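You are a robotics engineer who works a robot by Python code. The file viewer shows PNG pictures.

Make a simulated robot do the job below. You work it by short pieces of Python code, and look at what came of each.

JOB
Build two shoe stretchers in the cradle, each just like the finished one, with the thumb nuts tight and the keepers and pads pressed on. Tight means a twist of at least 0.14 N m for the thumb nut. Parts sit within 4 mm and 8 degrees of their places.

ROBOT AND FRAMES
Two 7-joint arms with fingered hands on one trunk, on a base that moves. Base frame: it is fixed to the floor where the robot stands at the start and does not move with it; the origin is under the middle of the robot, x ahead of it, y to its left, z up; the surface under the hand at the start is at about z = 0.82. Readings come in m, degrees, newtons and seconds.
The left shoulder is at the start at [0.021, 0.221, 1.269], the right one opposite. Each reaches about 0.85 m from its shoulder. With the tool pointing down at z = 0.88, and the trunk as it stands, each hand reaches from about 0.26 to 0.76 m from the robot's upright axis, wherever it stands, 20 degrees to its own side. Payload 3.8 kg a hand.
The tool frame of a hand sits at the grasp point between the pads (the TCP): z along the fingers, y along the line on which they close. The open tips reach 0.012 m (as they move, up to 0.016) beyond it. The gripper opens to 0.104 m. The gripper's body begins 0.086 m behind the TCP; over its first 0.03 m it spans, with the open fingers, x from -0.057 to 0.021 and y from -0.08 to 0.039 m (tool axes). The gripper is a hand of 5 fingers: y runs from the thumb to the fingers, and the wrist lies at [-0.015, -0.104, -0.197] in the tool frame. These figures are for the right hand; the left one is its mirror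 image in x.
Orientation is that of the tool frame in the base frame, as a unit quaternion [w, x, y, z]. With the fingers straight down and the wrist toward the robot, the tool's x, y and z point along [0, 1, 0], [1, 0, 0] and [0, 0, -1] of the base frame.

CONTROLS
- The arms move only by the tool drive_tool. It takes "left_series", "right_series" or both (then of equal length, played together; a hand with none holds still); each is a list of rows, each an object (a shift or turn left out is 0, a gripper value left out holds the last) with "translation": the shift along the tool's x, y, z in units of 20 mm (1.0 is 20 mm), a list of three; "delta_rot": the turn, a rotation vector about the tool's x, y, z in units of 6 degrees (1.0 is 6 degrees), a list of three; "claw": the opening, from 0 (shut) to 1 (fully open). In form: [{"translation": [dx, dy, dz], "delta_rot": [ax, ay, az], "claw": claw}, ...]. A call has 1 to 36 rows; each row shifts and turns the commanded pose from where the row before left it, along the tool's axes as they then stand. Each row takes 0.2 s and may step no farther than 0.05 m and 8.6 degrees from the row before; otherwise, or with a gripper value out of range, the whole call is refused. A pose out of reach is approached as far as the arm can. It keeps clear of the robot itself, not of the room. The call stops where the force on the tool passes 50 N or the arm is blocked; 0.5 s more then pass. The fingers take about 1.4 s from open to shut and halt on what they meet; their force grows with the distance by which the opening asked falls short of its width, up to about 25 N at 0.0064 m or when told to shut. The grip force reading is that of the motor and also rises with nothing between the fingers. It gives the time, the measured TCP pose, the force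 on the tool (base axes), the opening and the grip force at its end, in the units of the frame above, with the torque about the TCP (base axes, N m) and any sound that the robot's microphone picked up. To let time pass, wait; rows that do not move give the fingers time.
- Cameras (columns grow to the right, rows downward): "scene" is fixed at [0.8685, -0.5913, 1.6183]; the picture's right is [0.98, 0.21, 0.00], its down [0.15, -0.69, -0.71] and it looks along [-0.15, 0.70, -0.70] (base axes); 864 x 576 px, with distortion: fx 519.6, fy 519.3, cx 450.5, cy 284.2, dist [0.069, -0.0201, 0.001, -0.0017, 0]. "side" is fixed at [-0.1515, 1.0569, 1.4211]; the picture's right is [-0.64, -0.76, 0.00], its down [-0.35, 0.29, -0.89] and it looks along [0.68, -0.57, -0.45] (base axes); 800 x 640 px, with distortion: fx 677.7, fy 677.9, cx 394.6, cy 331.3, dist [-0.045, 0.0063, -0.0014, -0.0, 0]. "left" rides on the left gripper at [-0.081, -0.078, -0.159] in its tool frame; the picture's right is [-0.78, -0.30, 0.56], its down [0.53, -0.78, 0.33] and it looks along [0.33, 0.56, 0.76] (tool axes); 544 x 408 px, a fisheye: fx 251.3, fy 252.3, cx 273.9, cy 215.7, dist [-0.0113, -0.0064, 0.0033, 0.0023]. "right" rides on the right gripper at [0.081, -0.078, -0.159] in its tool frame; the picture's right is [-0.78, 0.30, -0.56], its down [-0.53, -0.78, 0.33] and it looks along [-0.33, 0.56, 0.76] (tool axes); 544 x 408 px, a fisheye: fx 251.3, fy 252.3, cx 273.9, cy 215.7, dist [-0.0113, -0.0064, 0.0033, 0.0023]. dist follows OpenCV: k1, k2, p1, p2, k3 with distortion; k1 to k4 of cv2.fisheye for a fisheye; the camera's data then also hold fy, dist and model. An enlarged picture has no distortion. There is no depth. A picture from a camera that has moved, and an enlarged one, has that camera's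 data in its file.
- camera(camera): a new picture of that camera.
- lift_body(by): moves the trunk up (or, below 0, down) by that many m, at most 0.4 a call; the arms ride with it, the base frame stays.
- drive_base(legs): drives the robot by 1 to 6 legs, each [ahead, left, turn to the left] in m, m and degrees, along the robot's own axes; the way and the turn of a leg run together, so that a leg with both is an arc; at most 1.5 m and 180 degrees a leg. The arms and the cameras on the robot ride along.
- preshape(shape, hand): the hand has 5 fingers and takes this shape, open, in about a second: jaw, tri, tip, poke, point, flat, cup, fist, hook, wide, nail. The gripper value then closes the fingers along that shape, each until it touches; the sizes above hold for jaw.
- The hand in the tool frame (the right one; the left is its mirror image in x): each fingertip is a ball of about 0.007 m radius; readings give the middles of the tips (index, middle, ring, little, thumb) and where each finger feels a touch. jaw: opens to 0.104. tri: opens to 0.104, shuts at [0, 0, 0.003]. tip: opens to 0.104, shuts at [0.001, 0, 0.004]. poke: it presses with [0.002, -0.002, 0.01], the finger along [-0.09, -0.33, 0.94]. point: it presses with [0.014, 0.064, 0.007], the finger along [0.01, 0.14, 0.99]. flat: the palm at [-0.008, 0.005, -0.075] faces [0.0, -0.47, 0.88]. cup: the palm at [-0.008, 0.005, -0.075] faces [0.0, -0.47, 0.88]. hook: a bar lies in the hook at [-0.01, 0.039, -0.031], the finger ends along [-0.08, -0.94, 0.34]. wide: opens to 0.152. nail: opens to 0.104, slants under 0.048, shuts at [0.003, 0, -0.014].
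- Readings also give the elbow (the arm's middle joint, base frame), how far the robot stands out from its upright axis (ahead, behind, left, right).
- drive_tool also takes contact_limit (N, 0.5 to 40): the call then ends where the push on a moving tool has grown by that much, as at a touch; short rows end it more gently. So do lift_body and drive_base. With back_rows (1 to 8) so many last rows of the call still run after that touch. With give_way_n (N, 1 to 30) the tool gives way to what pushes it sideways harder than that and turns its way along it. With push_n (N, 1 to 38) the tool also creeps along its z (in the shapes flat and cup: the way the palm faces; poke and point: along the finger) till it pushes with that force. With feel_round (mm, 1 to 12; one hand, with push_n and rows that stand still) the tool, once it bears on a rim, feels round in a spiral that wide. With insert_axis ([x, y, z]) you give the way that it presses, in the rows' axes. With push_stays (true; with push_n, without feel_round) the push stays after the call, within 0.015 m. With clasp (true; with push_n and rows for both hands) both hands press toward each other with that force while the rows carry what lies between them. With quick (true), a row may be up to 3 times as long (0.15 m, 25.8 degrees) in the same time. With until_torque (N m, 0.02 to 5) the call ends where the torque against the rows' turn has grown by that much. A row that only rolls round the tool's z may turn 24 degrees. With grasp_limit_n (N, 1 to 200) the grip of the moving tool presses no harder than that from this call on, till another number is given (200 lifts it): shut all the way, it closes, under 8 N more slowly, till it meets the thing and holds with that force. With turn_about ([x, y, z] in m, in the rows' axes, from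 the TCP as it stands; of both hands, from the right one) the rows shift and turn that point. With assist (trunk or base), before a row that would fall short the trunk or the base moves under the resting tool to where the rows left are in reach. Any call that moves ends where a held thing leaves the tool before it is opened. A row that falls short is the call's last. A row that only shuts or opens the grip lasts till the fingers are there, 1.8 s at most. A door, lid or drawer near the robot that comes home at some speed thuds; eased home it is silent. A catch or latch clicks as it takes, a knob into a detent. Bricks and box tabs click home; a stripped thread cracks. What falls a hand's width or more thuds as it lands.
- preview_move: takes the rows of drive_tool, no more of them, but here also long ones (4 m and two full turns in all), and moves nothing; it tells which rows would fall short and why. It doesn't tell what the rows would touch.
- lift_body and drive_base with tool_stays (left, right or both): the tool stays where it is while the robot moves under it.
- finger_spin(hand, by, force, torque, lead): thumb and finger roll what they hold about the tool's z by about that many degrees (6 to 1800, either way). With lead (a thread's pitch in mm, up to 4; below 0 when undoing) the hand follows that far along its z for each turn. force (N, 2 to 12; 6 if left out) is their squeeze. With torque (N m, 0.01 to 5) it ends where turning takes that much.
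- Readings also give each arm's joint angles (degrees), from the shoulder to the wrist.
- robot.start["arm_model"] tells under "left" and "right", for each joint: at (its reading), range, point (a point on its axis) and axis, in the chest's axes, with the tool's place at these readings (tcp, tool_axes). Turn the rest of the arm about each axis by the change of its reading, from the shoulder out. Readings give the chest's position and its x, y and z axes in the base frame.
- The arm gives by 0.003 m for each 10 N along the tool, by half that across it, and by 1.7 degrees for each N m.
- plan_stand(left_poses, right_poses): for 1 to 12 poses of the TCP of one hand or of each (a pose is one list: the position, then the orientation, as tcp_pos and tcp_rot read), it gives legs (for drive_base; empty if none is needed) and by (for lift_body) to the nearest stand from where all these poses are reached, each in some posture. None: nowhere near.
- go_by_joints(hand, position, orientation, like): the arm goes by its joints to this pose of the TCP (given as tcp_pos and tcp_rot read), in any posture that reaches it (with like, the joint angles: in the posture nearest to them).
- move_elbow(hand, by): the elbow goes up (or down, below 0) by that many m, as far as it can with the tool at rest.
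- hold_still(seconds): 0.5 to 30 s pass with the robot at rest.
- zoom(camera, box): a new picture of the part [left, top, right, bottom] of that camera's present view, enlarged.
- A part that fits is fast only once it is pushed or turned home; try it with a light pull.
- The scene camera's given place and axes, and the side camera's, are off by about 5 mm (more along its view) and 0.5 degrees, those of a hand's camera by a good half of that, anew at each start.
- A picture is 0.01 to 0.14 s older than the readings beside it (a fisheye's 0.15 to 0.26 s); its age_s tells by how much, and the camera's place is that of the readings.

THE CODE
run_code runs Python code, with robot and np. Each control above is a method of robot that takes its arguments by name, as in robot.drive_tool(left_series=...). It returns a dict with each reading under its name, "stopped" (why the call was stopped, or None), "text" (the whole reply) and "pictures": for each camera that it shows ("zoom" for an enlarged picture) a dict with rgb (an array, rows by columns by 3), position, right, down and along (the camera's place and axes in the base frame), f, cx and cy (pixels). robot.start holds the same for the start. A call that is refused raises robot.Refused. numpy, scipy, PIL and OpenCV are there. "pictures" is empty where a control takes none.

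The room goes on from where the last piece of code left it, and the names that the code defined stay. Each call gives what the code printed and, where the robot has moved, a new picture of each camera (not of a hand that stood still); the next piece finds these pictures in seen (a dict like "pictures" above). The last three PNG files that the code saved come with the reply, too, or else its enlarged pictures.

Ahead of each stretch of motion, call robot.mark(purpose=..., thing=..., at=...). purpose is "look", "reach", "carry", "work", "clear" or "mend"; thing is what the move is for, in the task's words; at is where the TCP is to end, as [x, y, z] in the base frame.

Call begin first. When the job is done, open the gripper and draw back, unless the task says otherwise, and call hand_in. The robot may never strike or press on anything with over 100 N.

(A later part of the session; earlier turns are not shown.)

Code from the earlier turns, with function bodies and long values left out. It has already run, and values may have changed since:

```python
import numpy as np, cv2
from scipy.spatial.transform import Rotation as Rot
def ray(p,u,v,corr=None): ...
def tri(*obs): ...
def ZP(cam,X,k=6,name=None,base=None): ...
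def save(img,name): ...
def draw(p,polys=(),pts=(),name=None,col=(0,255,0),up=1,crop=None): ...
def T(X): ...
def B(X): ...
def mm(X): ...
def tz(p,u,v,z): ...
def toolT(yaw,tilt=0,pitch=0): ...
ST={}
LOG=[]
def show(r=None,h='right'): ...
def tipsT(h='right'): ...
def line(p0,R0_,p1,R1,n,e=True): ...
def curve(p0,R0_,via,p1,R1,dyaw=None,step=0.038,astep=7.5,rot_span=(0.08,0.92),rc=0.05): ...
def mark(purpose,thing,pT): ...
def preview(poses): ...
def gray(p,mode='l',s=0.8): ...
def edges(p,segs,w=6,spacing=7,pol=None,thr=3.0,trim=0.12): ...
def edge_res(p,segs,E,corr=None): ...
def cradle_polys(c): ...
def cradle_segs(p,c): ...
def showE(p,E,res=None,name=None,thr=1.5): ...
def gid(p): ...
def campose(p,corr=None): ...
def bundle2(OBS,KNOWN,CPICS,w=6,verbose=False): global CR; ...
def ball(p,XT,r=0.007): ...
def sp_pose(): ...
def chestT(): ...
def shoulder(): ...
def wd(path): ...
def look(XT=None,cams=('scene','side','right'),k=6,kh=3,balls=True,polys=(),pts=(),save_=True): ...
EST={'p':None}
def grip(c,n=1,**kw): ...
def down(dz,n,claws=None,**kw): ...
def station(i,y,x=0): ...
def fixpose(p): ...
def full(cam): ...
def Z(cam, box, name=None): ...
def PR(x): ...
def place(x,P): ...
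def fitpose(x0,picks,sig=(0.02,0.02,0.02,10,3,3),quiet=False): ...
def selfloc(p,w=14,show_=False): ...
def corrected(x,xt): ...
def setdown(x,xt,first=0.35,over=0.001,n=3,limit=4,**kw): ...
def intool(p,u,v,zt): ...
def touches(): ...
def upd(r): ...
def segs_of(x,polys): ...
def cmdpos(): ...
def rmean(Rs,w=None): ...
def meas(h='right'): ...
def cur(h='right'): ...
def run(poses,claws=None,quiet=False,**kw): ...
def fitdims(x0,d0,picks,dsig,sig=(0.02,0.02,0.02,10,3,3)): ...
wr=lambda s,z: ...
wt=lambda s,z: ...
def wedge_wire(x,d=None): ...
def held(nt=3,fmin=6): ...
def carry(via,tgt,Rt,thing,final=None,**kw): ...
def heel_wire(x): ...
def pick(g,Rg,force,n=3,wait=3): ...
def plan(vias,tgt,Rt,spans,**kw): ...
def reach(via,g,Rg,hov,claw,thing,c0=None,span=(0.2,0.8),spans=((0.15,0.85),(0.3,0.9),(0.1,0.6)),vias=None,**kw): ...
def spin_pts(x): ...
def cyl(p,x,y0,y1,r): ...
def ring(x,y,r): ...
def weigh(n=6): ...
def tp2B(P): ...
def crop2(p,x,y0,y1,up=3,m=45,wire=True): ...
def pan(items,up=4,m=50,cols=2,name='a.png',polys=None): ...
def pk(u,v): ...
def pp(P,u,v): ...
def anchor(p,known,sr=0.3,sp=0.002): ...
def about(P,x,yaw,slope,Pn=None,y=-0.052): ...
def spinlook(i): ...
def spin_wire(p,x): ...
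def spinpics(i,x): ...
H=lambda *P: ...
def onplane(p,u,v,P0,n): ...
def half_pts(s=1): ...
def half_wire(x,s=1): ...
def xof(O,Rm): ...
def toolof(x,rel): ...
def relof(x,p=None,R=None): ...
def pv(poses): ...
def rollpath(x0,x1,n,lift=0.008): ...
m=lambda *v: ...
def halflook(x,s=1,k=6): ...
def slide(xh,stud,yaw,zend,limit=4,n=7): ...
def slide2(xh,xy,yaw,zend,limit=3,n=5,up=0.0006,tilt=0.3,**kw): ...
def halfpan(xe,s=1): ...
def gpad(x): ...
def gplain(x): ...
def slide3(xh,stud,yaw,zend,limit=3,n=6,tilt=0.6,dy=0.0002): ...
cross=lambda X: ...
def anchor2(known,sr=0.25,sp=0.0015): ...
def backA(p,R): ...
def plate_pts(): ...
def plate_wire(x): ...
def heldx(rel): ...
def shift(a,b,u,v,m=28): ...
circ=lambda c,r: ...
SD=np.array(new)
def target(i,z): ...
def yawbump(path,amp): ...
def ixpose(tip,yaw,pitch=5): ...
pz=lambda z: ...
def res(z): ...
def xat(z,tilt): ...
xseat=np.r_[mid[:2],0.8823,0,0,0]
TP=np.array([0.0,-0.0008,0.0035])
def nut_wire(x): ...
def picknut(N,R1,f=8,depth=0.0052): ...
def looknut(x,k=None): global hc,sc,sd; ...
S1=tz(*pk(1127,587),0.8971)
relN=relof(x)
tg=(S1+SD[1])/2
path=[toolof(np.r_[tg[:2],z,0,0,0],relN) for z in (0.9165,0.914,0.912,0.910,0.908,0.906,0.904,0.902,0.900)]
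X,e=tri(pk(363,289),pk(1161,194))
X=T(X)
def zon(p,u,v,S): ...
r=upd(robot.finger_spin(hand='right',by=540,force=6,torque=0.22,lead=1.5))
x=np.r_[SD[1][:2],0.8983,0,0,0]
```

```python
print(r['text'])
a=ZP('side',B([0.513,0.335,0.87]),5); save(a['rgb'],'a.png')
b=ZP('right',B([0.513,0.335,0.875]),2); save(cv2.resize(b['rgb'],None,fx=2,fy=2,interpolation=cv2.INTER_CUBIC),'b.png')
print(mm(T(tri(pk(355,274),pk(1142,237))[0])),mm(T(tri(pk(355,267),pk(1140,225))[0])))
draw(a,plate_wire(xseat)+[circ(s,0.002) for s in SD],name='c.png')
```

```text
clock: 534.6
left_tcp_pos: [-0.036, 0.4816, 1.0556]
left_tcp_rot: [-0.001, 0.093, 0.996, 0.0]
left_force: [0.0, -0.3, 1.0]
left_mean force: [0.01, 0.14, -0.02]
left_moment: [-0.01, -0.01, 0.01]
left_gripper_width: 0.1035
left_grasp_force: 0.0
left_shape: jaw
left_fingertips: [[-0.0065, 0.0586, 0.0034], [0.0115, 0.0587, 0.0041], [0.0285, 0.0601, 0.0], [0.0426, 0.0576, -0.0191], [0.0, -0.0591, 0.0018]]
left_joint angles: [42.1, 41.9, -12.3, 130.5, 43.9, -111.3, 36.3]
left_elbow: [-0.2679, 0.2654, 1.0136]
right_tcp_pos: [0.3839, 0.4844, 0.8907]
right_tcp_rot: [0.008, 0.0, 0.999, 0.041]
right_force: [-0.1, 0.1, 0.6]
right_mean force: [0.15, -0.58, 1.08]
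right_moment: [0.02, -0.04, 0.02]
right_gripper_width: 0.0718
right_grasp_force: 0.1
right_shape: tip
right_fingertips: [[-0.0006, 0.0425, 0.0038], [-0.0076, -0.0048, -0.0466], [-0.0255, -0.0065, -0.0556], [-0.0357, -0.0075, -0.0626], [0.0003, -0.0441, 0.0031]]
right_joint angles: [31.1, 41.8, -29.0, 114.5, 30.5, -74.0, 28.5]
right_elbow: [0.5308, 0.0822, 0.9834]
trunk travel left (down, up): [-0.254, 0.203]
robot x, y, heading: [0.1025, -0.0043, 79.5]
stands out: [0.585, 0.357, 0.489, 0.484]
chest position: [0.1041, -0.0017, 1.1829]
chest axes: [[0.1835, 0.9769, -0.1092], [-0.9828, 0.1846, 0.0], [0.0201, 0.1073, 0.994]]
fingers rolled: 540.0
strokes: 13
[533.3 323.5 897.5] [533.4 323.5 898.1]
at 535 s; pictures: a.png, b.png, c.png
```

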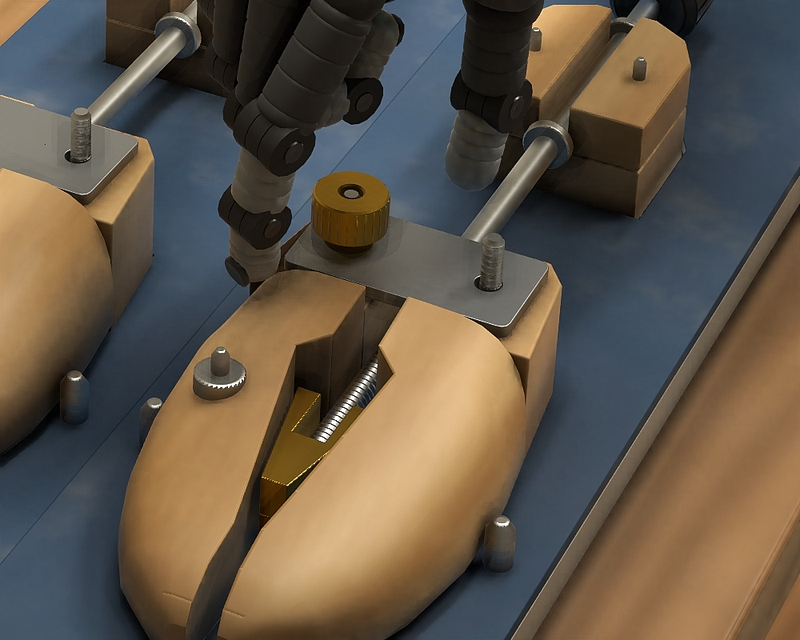

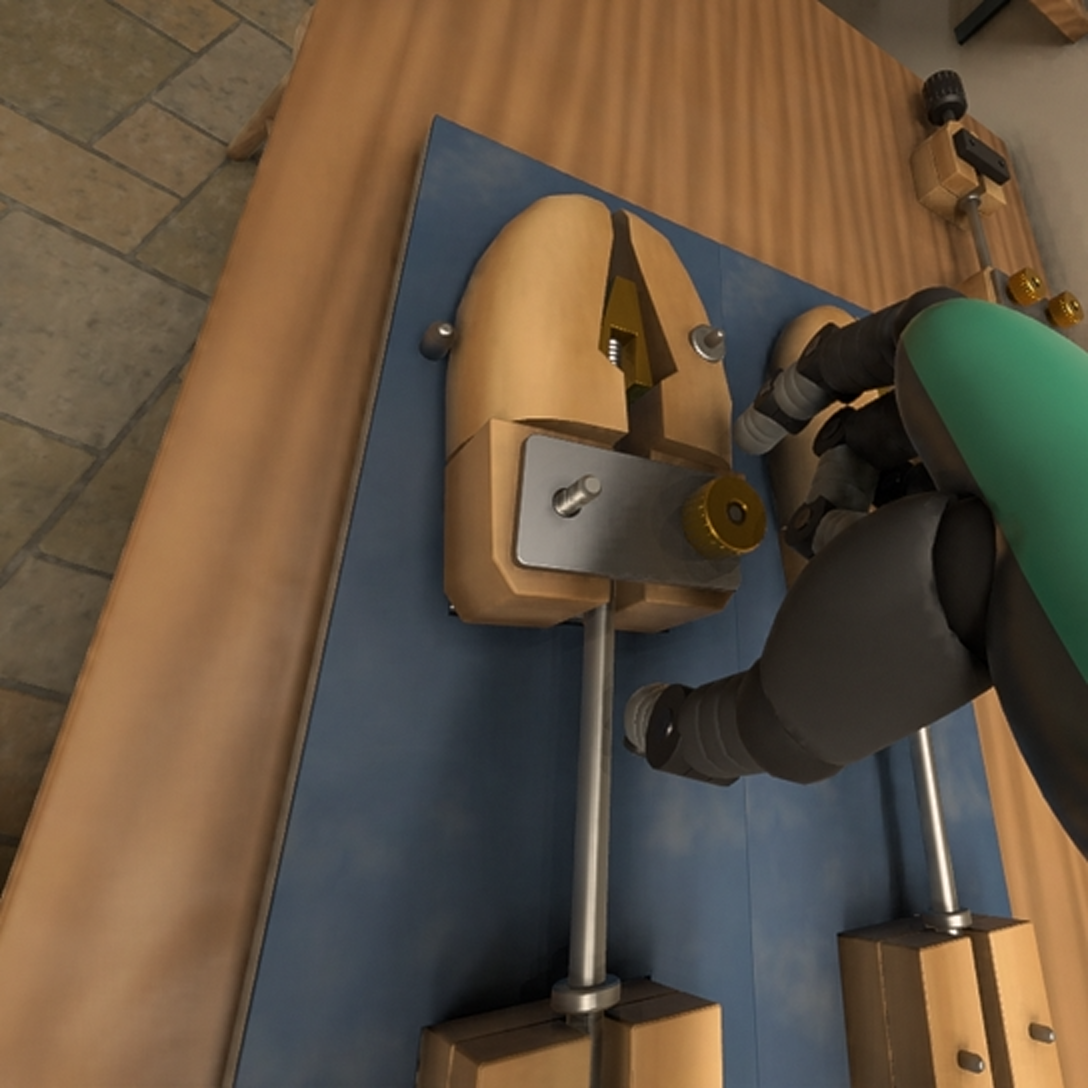

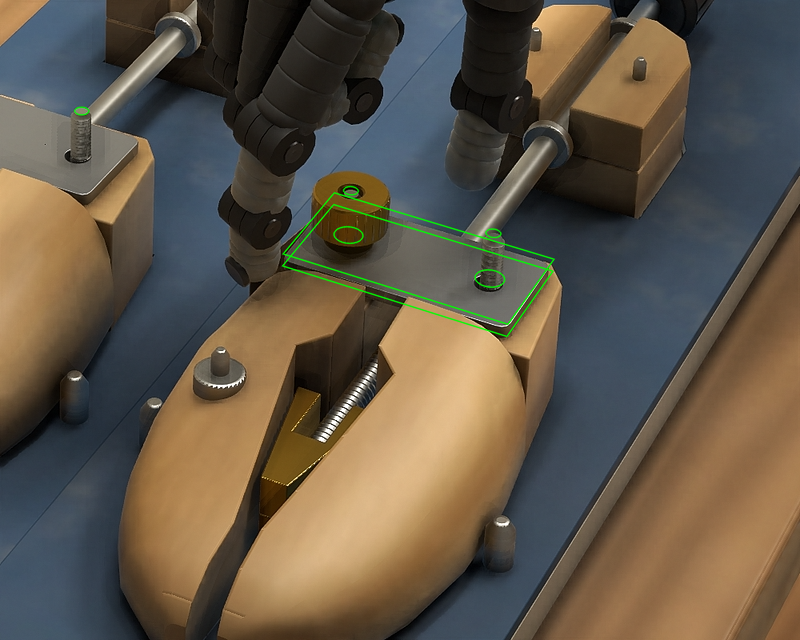

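```python
EST['p']=None; EST['R']=None
N1=np.array([0.5334,0.3235,0.8981])
R1=toolT(58); p1=N1-[0,0,0.0055]-R1@TP; p,R=cur()
mark('mend','thumb nut',p1)
path=curve(p,R,[p+[0,0.002,0.009]],p1,R1,step=0.004)
n=len(path)
r=run(path+[path[-1]]*2,[0.69,0.69]+list(np.linspace(0.62,0.27,n-1))+[0.27],contact_limit=5)
print(np.round(np.array(ST['right_fingertips'])*1000,1)[[0,4]], mm(tipsT()[[0,4]]-N1))
x=np.r_[N1,0,0,0]; looknut(x)
```

```text
t 537.1 stop: None | tcp [534.2 324.1 895.6] yaw 58.0 lean [-0. -0.] F [-0.2 -0.7  0.2] M [0.03 0.02 0.02] w 0.0292 g 0.0
   q [36.4, 35.9, -31.0, 110.4, 25.7, -84.5, 36.8] elbow [ 0.515 -0.082  0.978] chest z 1.1829
   > right_mean force: [0.03, 0.0, 0.07]
   > right joints allow a turn about the tool's z of: [90.0, -200.0]
[[  0.7  21.1   3.1]
 [  0.9 -21.9   3.9]] [[ 11.4  18.8  -5.6]
 [-11.5 -17.5  -6.4]]
at 537 s; pictures: scene, right, side, a.png, b.png
```

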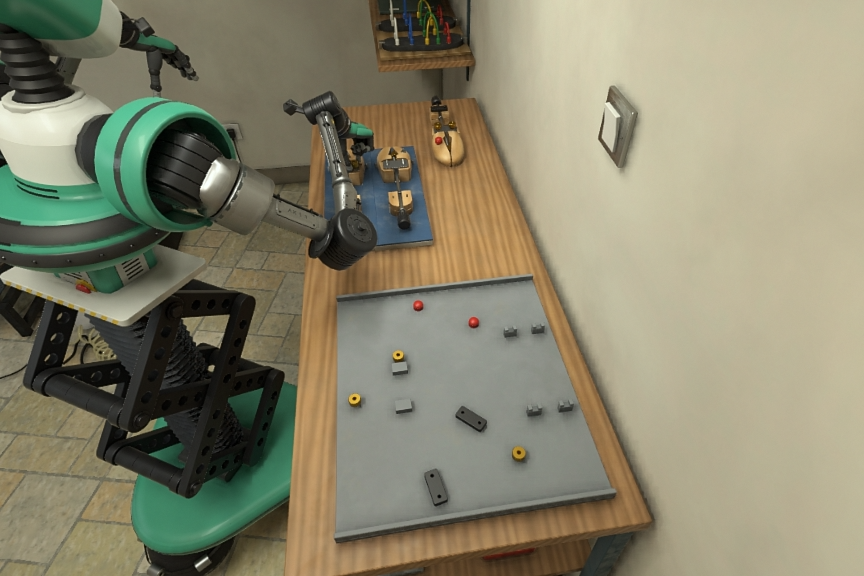

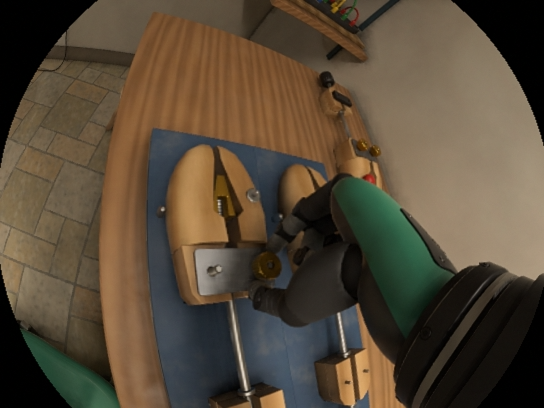

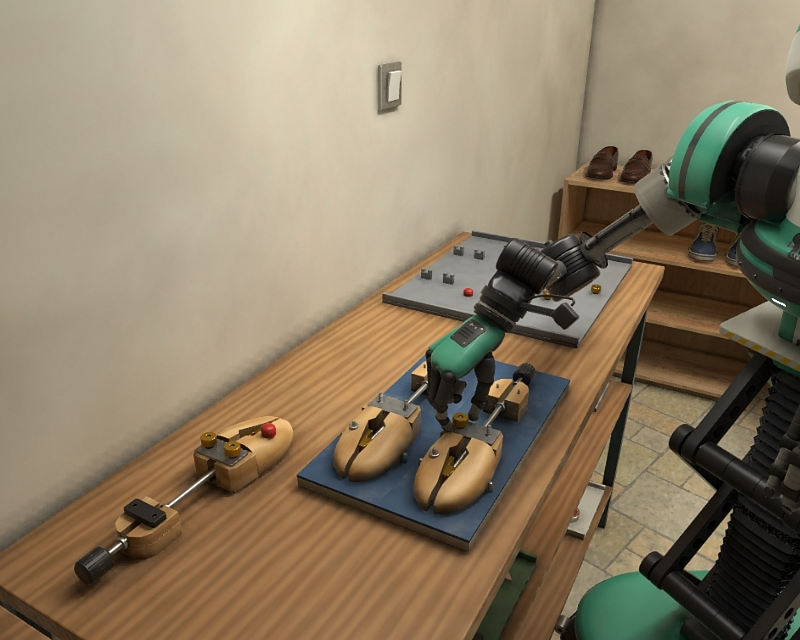

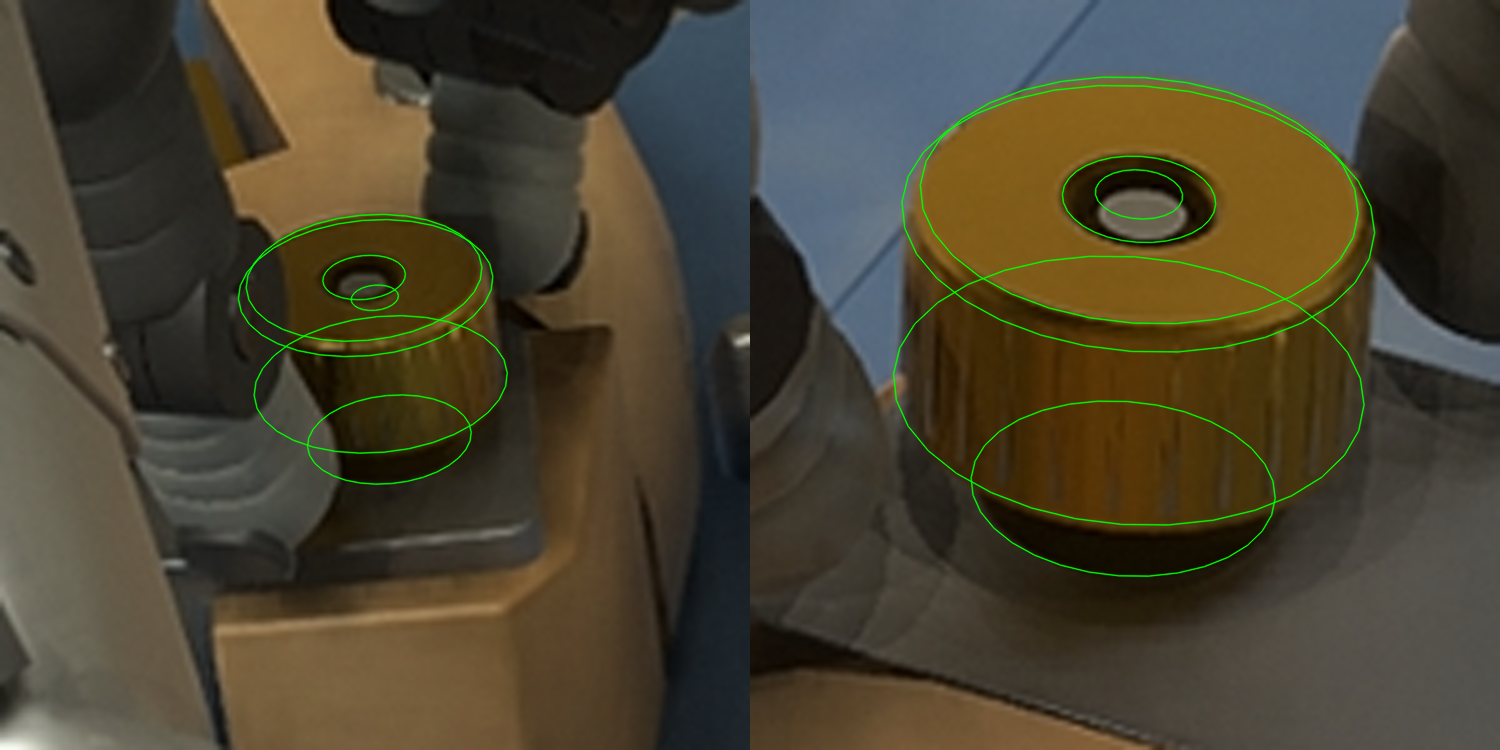

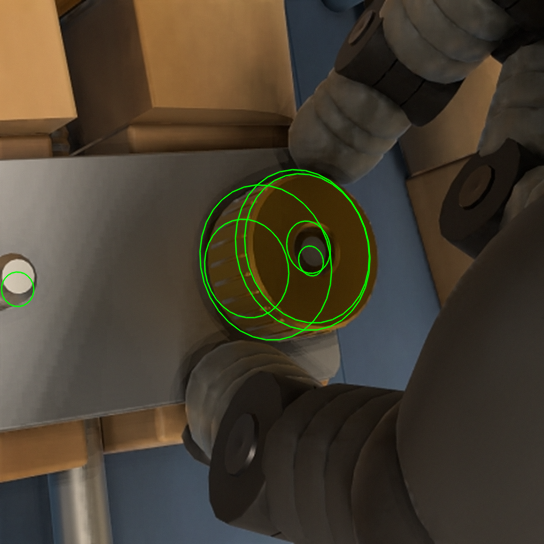

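```python
mark('work','thumb nut',cur()[0])
r=grip(0,3,grasp_limit_n=20)
print(np.round(np.array(ST['right_fingertips'])*1000,1)[[0,4]])
sdA=ZP('side',B(N1-[0,0,0.008]))
def twist(deg,step=2.0,tq=0.2,**kw):
    p,R=cur(); n=int(round(deg/step)); path=[]
    c=p+R@np.array([0.0003,-0.0006,0])
    for k in range(1,n+1):
        Q=Rot.from_euler('z',-k*step,degrees=True).as_matrix(); path.append((c+Q@(p-c),Q@R))
    r=run(path,until_torque=tq,**kw); print(np.round(np.array(ST['right_fingertips'])*1000,1)[[0,4]]); return r
r=twist(26)
sd=ZP('side',B(N1-[0,0,0.008])); hc=ZP('right',B(N1-[0,0,0.008]),6)
pan([(sdA,N1-[0,0,0.006]),(sd,N1-[0,0,0.006])],up=5,m=75,cols=2,name='a.png'); save(hc['rgb'],'b.png')
```

```text
t 539.2 stop: None | tcp [534.4 324.  895.4] yaw 58.0 lean [-0. -0.] F [-0.4 -0.6  1.1] M [ 0.04 -0.01 -0.03] w 0.0153 g 20.2
   q [36.4, 35.9, -31.0, 110.4, 25.7, -84.5, 36.8] elbow [ 0.515 -0.082  0.978] chest z 1.1829
   > right_mean force: [0.16, -0.43, 0.1]
   > right_touch: [[0.0014, 0.0093, 0.0032], -, -, -, [-0.0011, -0.0111, 0.0026]]
   > right joints allow a turn about the tool's z of: [90.0, -200.0]
[[  0.7  13.2   3.5]
 [  1.  -15.8   3.7]]
t 543.1 stop: None | tcp [534.5 323.7 895.3] yaw 32.1 lean [-0. -0.] F [ 0.2 -2.3  1. ] M [-0.03  0.03  0.14] w 0.0138 g 19.8
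   q [38.5, 27.7, -33.8, 108.0, 9.4, -99.5, 57.9] elbow [ 0.494 -0.044  0.968] chest z 1.1829
   > right_touch: [[-0.0001, 0.0092, 0.004], -, -, -, [0.0018, -0.0115, 0.0026]]
   > right joints allow a turn about the tool's z of: [60.0, -220.0]
[[  1.7  12.4   3.7]
 [  2.5 -15.9   3.1]]
at 543 s; pictures: scene, right, side, a.png, b.png
```

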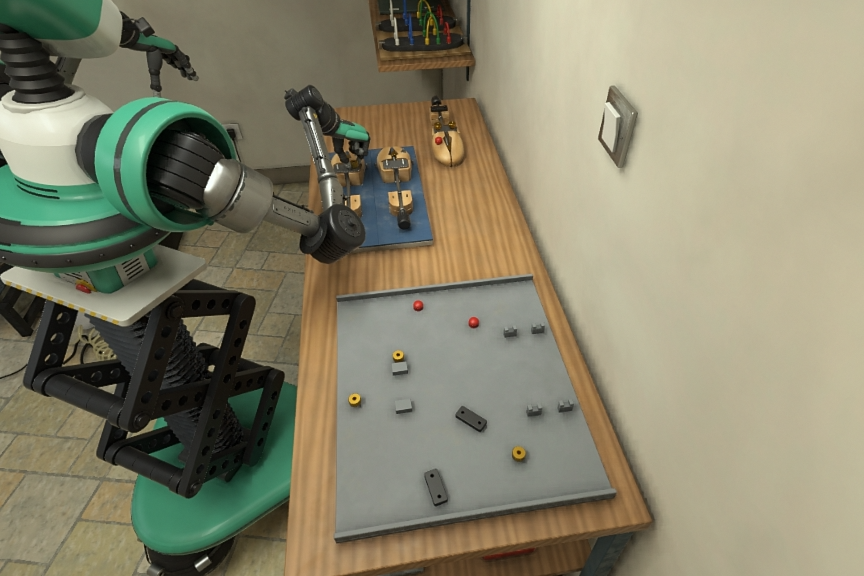

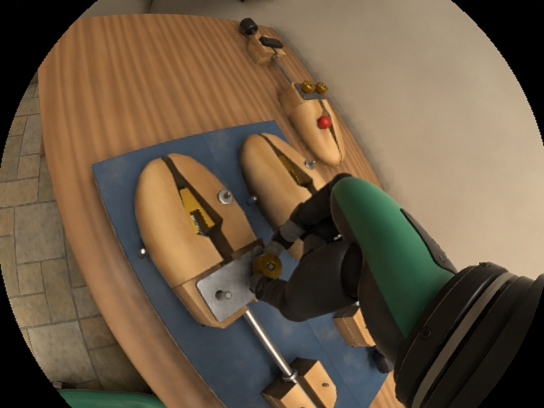

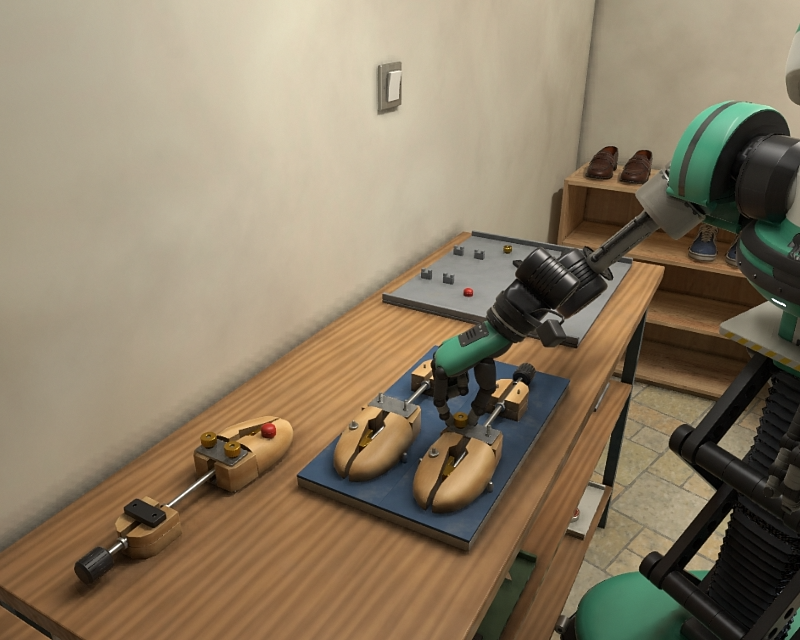

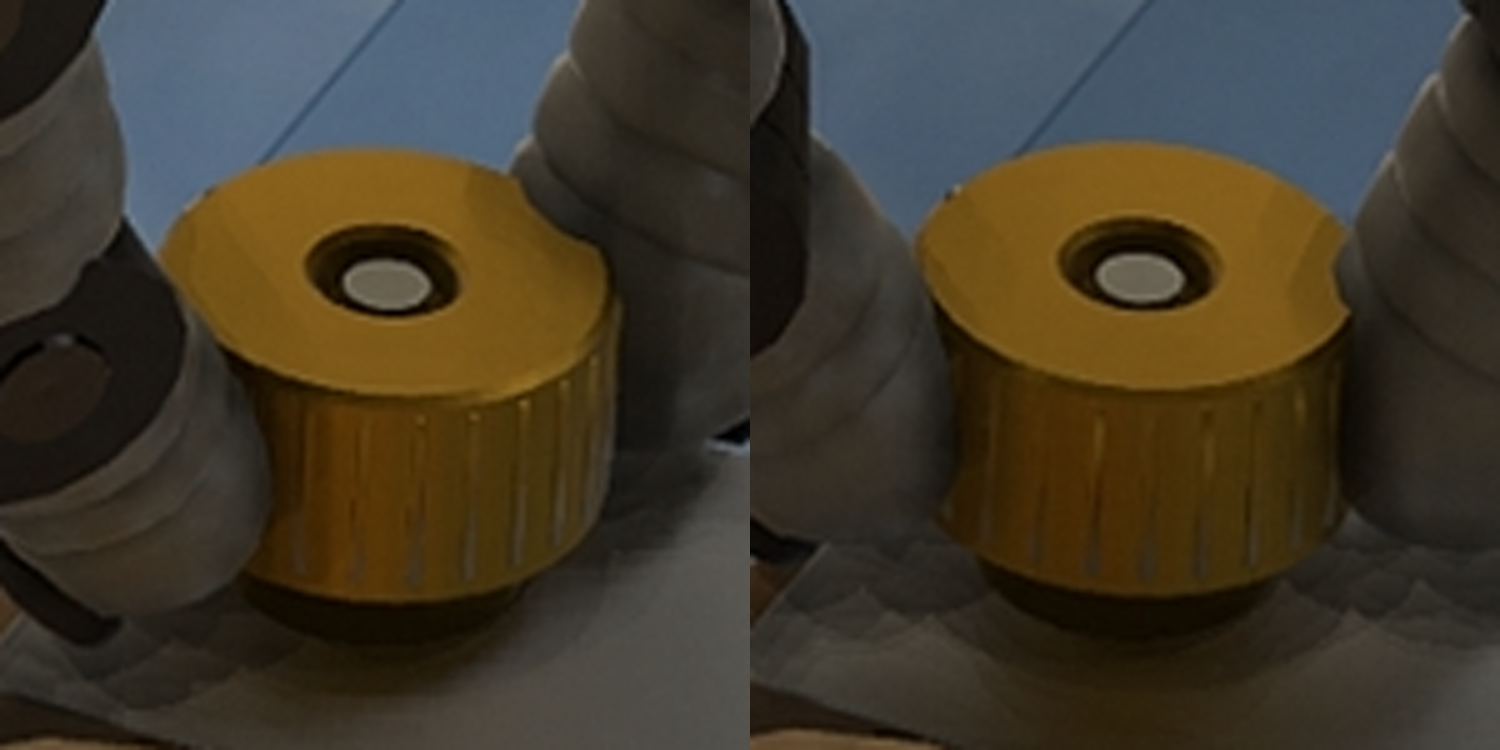

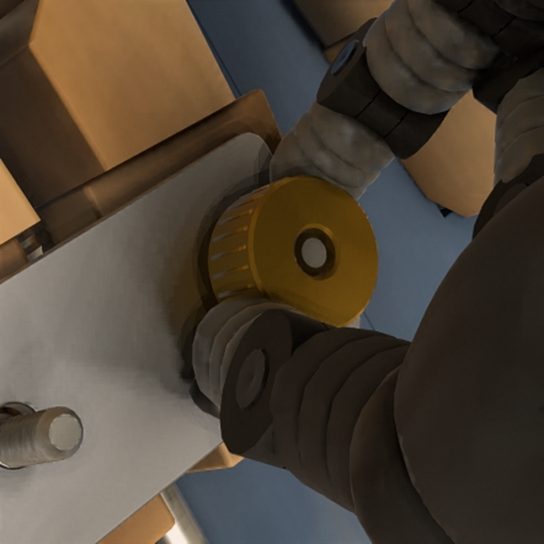

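```python
def torque(n=4):
    M=[]
    for i in range(n):
        upd(robot.hold_still(seconds=0.5)); M.append(ST['right_moment'][2])
    print('Mz',np.round(M,3),'mean %.3f'%np.mean(M),'F',np.round(T(ST['right_mean force']),1)); return np.mean(M)
torque(5)
Ms=np.array([L['right_moment'] for L in LOG[-120:] if L.get('right_grasp_force',1)<0.3 and 'right_touch' not in L]); print(len(Ms),Ms.mean(0),Ms.std(0))
```

```text
Mz [0.14 0.15 0.13 0.14 0.11] mean 0.134 F [-0.5 -2.2  0.3]
50 [-0.0022 -0.0018  0.0034] [0.0228 0.0223 0.0209]
at 546 s; pictures: scene, side
```

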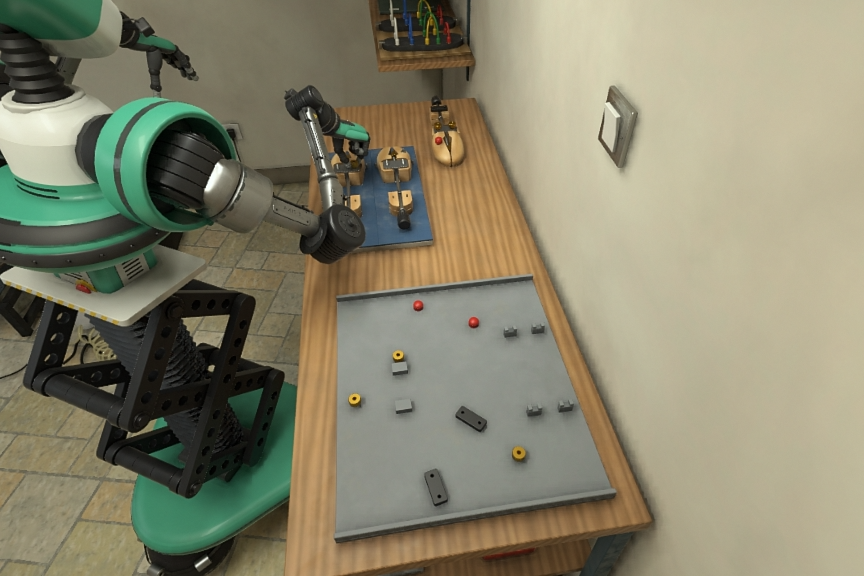

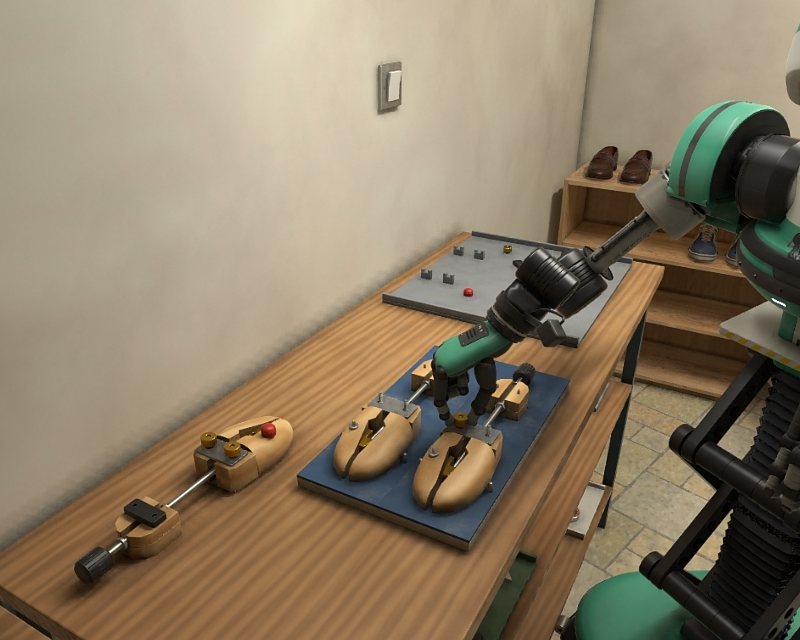

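```python
sdA=sd
r=twist(12,tq=0.1); torque(3)
sd=ZP('side',B(N1-[0,0,0.008])); hc=ZP('right',B(N1-[0,0,0.008]),6)
pan([(sdA,N1-[0,0,0.006]),(sd,N1-[0,0,0.006])],up=5,m=75,cols=2,name='a.png'); save(hc['rgb'],'b.png')
```

```text
t 547.2 stop: None | tcp [534.4 323.6 895.2] yaw 20.1 lean [-0. -0.] F [-0.4 -2.2 -0.3] M [0.01 0.01 0.17] w 0.0138 g 20.0
   q [39.8, 23.6, -34.7, 105.3, 3.0, -106.1, 66.5] elbow [ 0.483 -0.028  0.962] chest z 1.1829
   > right_touch: [[0.0011, 0.009, 0.0039], -, -, -, [0.002, -0.0108, 0.0028]]
   > right joints allow a turn about the tool's z of: [50.0, -230.0]
[[  1.7  12.4   3.7]
 [  1.4 -15.6   1.9]]
Mz [0.17 0.15 0.13] mean 0.150 F [-0.9 -1.6  0.1]
at 549 s; pictures: scene, right, side, a.png, b.png
```

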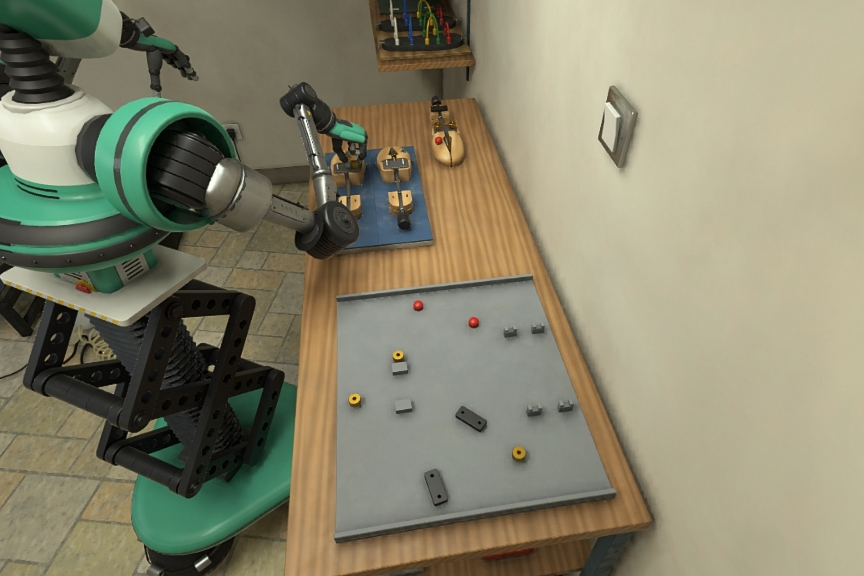

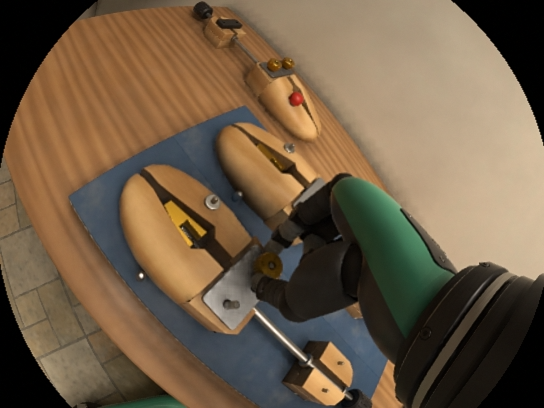

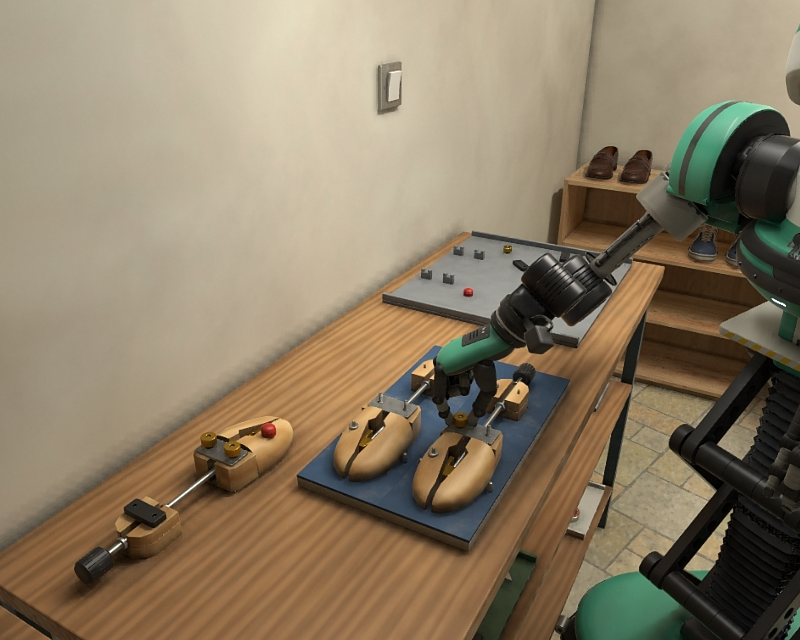

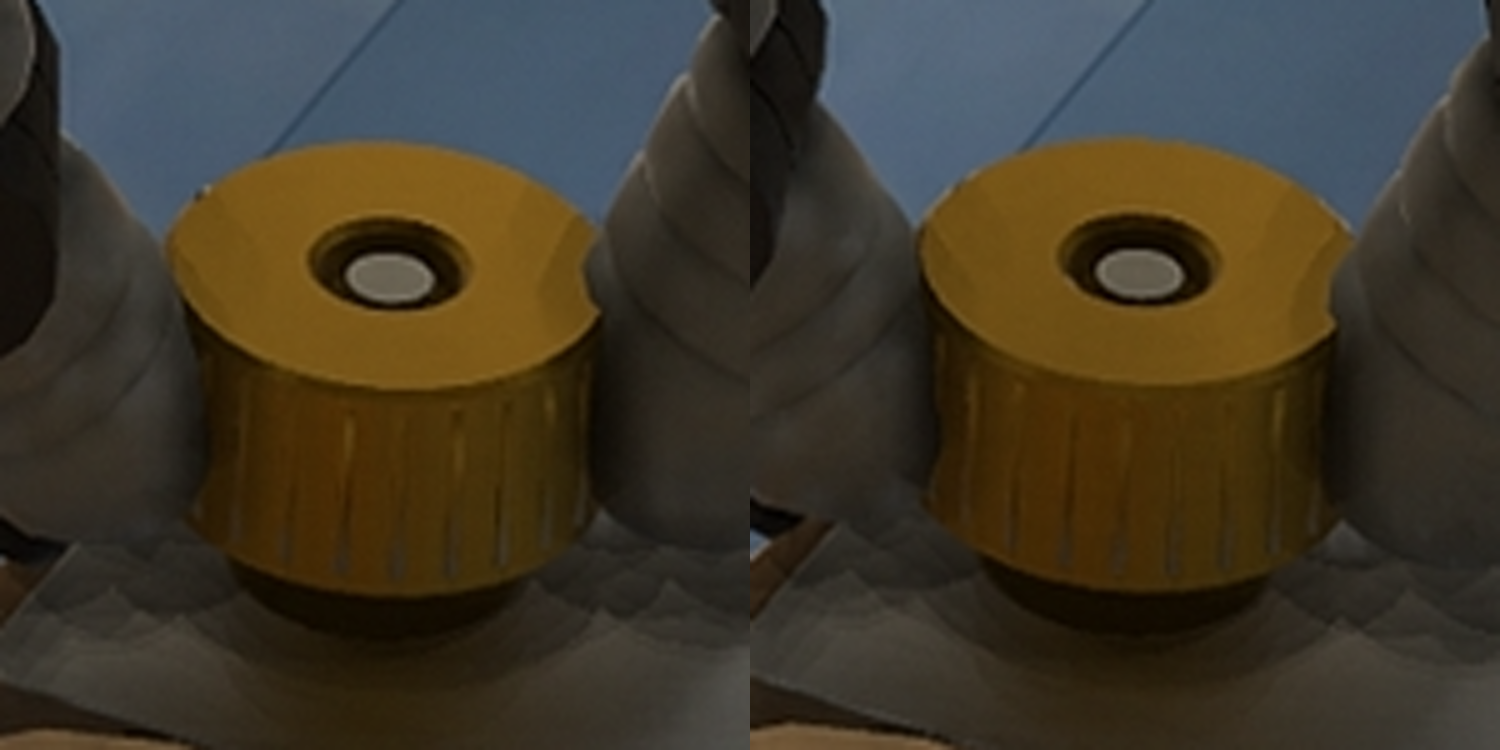

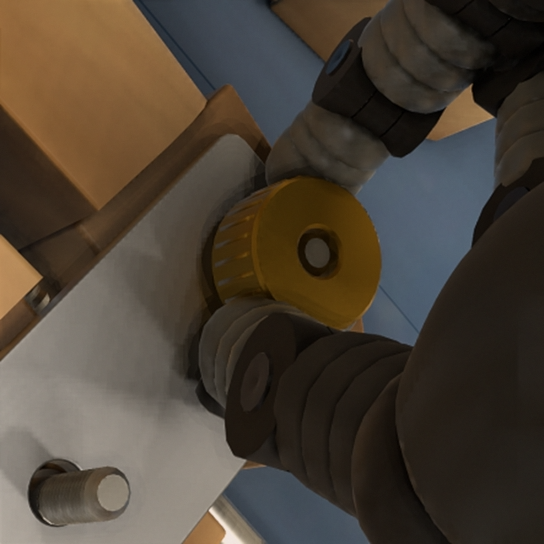

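```python
sdA=sd
r=twist(21,step=3.5,tq=0.1,grasp_limit_n=23); torque(2)
sd=ZP('side',B(N1-[0,0,0.008])); hc=ZP('right',B(N1-[0,0,0.008]),6)
pan([(sdA,N1-[0,0,0.006]),(sd,N1-[0,0,0.006])],up=5,m=75,cols=2,name='a.png'); save(hc['rgb'],'b.png')
```

```text
t 549.8 stop: stopped in row 4 (right hand): the held thing left the tool; the commanded pose is now the measured one | tcp [534.6 327.4 899.1] yaw 13.3 lean [-0.3  0.4] F [-0.6  4.7  3.3] M [ 0.03  0.03 -0.01] w 0.0039 g 13.6
   q [41.4, 20.5, -34.8, 102.4, -0.4, -110.1, 70.8] elbow [ 0.474 -0.012  0.965] chest z 1.183
   > right_touch: [-, -, -, -, [-0.0008, -0.005, 0.0047]]
   > right joints allow a turn about the tool's z of: [10.0, -240.0]
   > stopped in row 4 (right hand): the held thing left the tool; the commanded pose is now the measured one
[[ 1.7 12.4  3.7]
 [ 4.7 -2.3  2.2]]
Mz [ 0.   -0.01] mean -0.005 F [0.6 4.7 1.3]
at 551 s; pictures: scene, right, side, a.png, b.png
```

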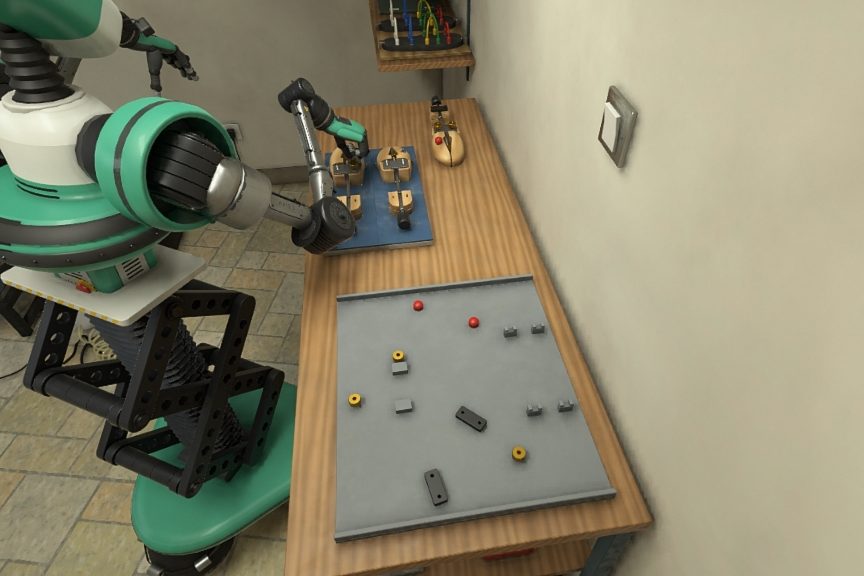

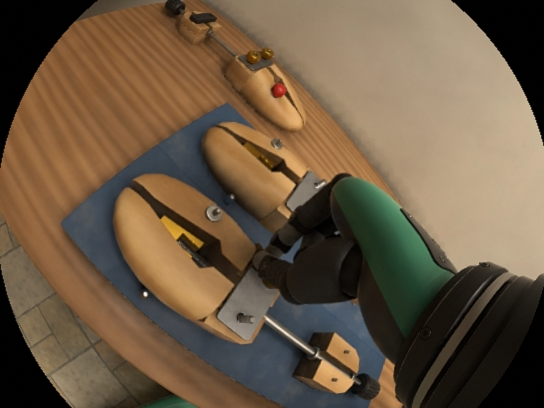

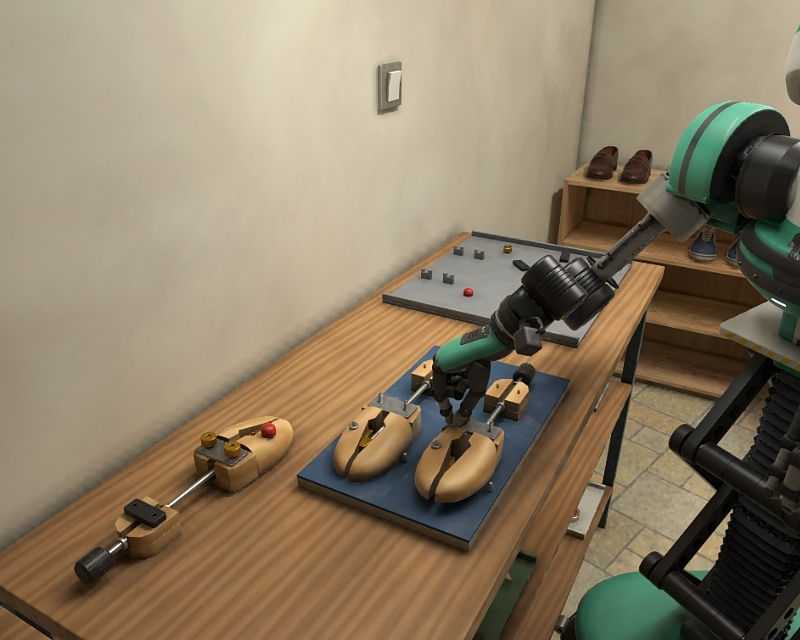

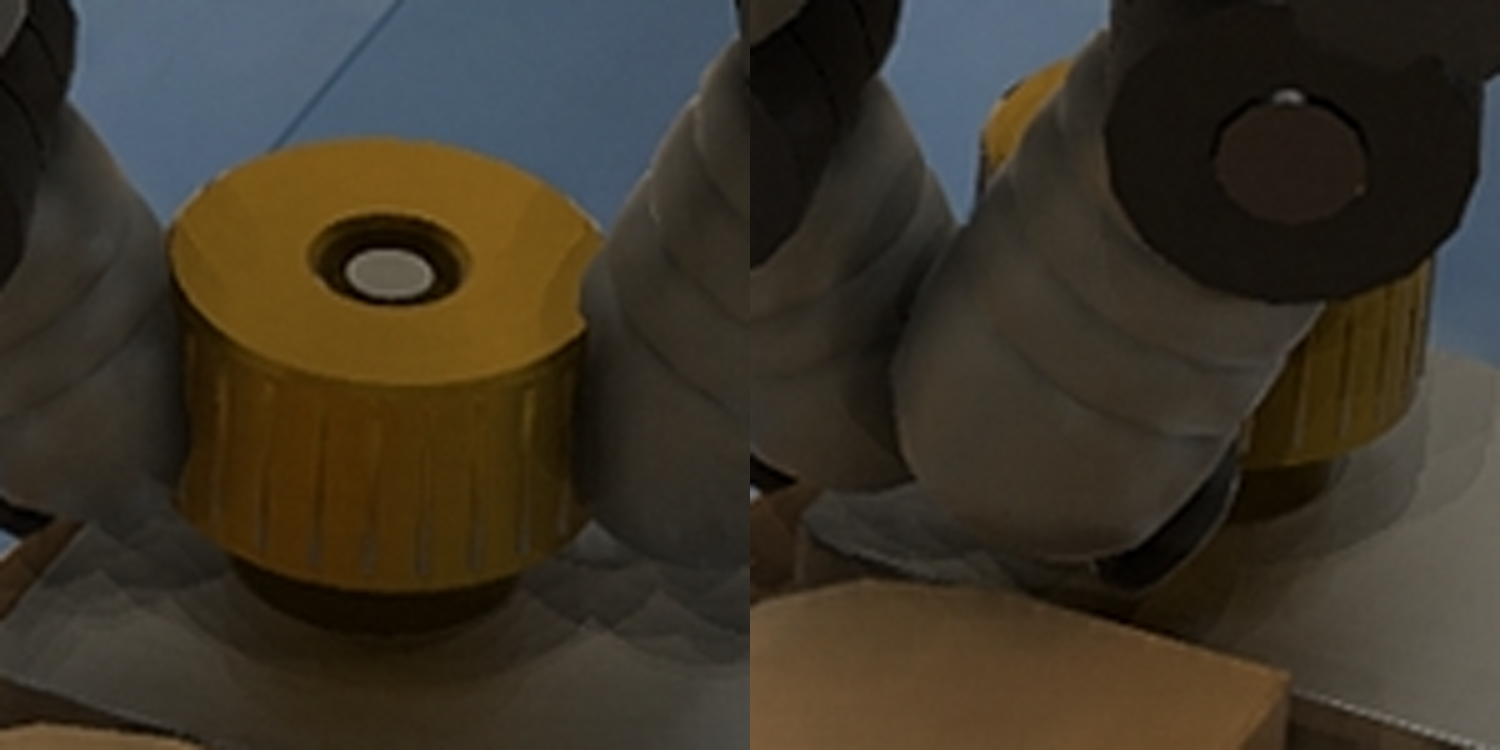

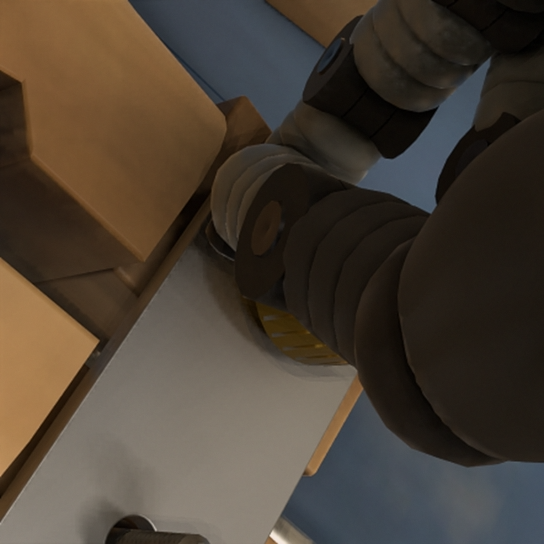

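```python
a=ZP('side',B([0.513,0.335,0.87]),5); save(a['rgb'],'a.png')
b=ZP('right',B([0.513,0.335,0.875]),2); save(cv2.resize(b['rgb'],None,fx=2,fy=2,interpolation=cv2.INTER_CUBIC),'b.png')
c=ZP('scene',B([0.513,0.28,0.87]),6); save(c['rgb'],'c.png'); print(mm(tipsT()[[0,4]]))
```

```text
[[545.1 330.3 894. ]
 [532.2 333.7 897. ]]
at 551 s; pictures: a.png, b.png, c.png
```

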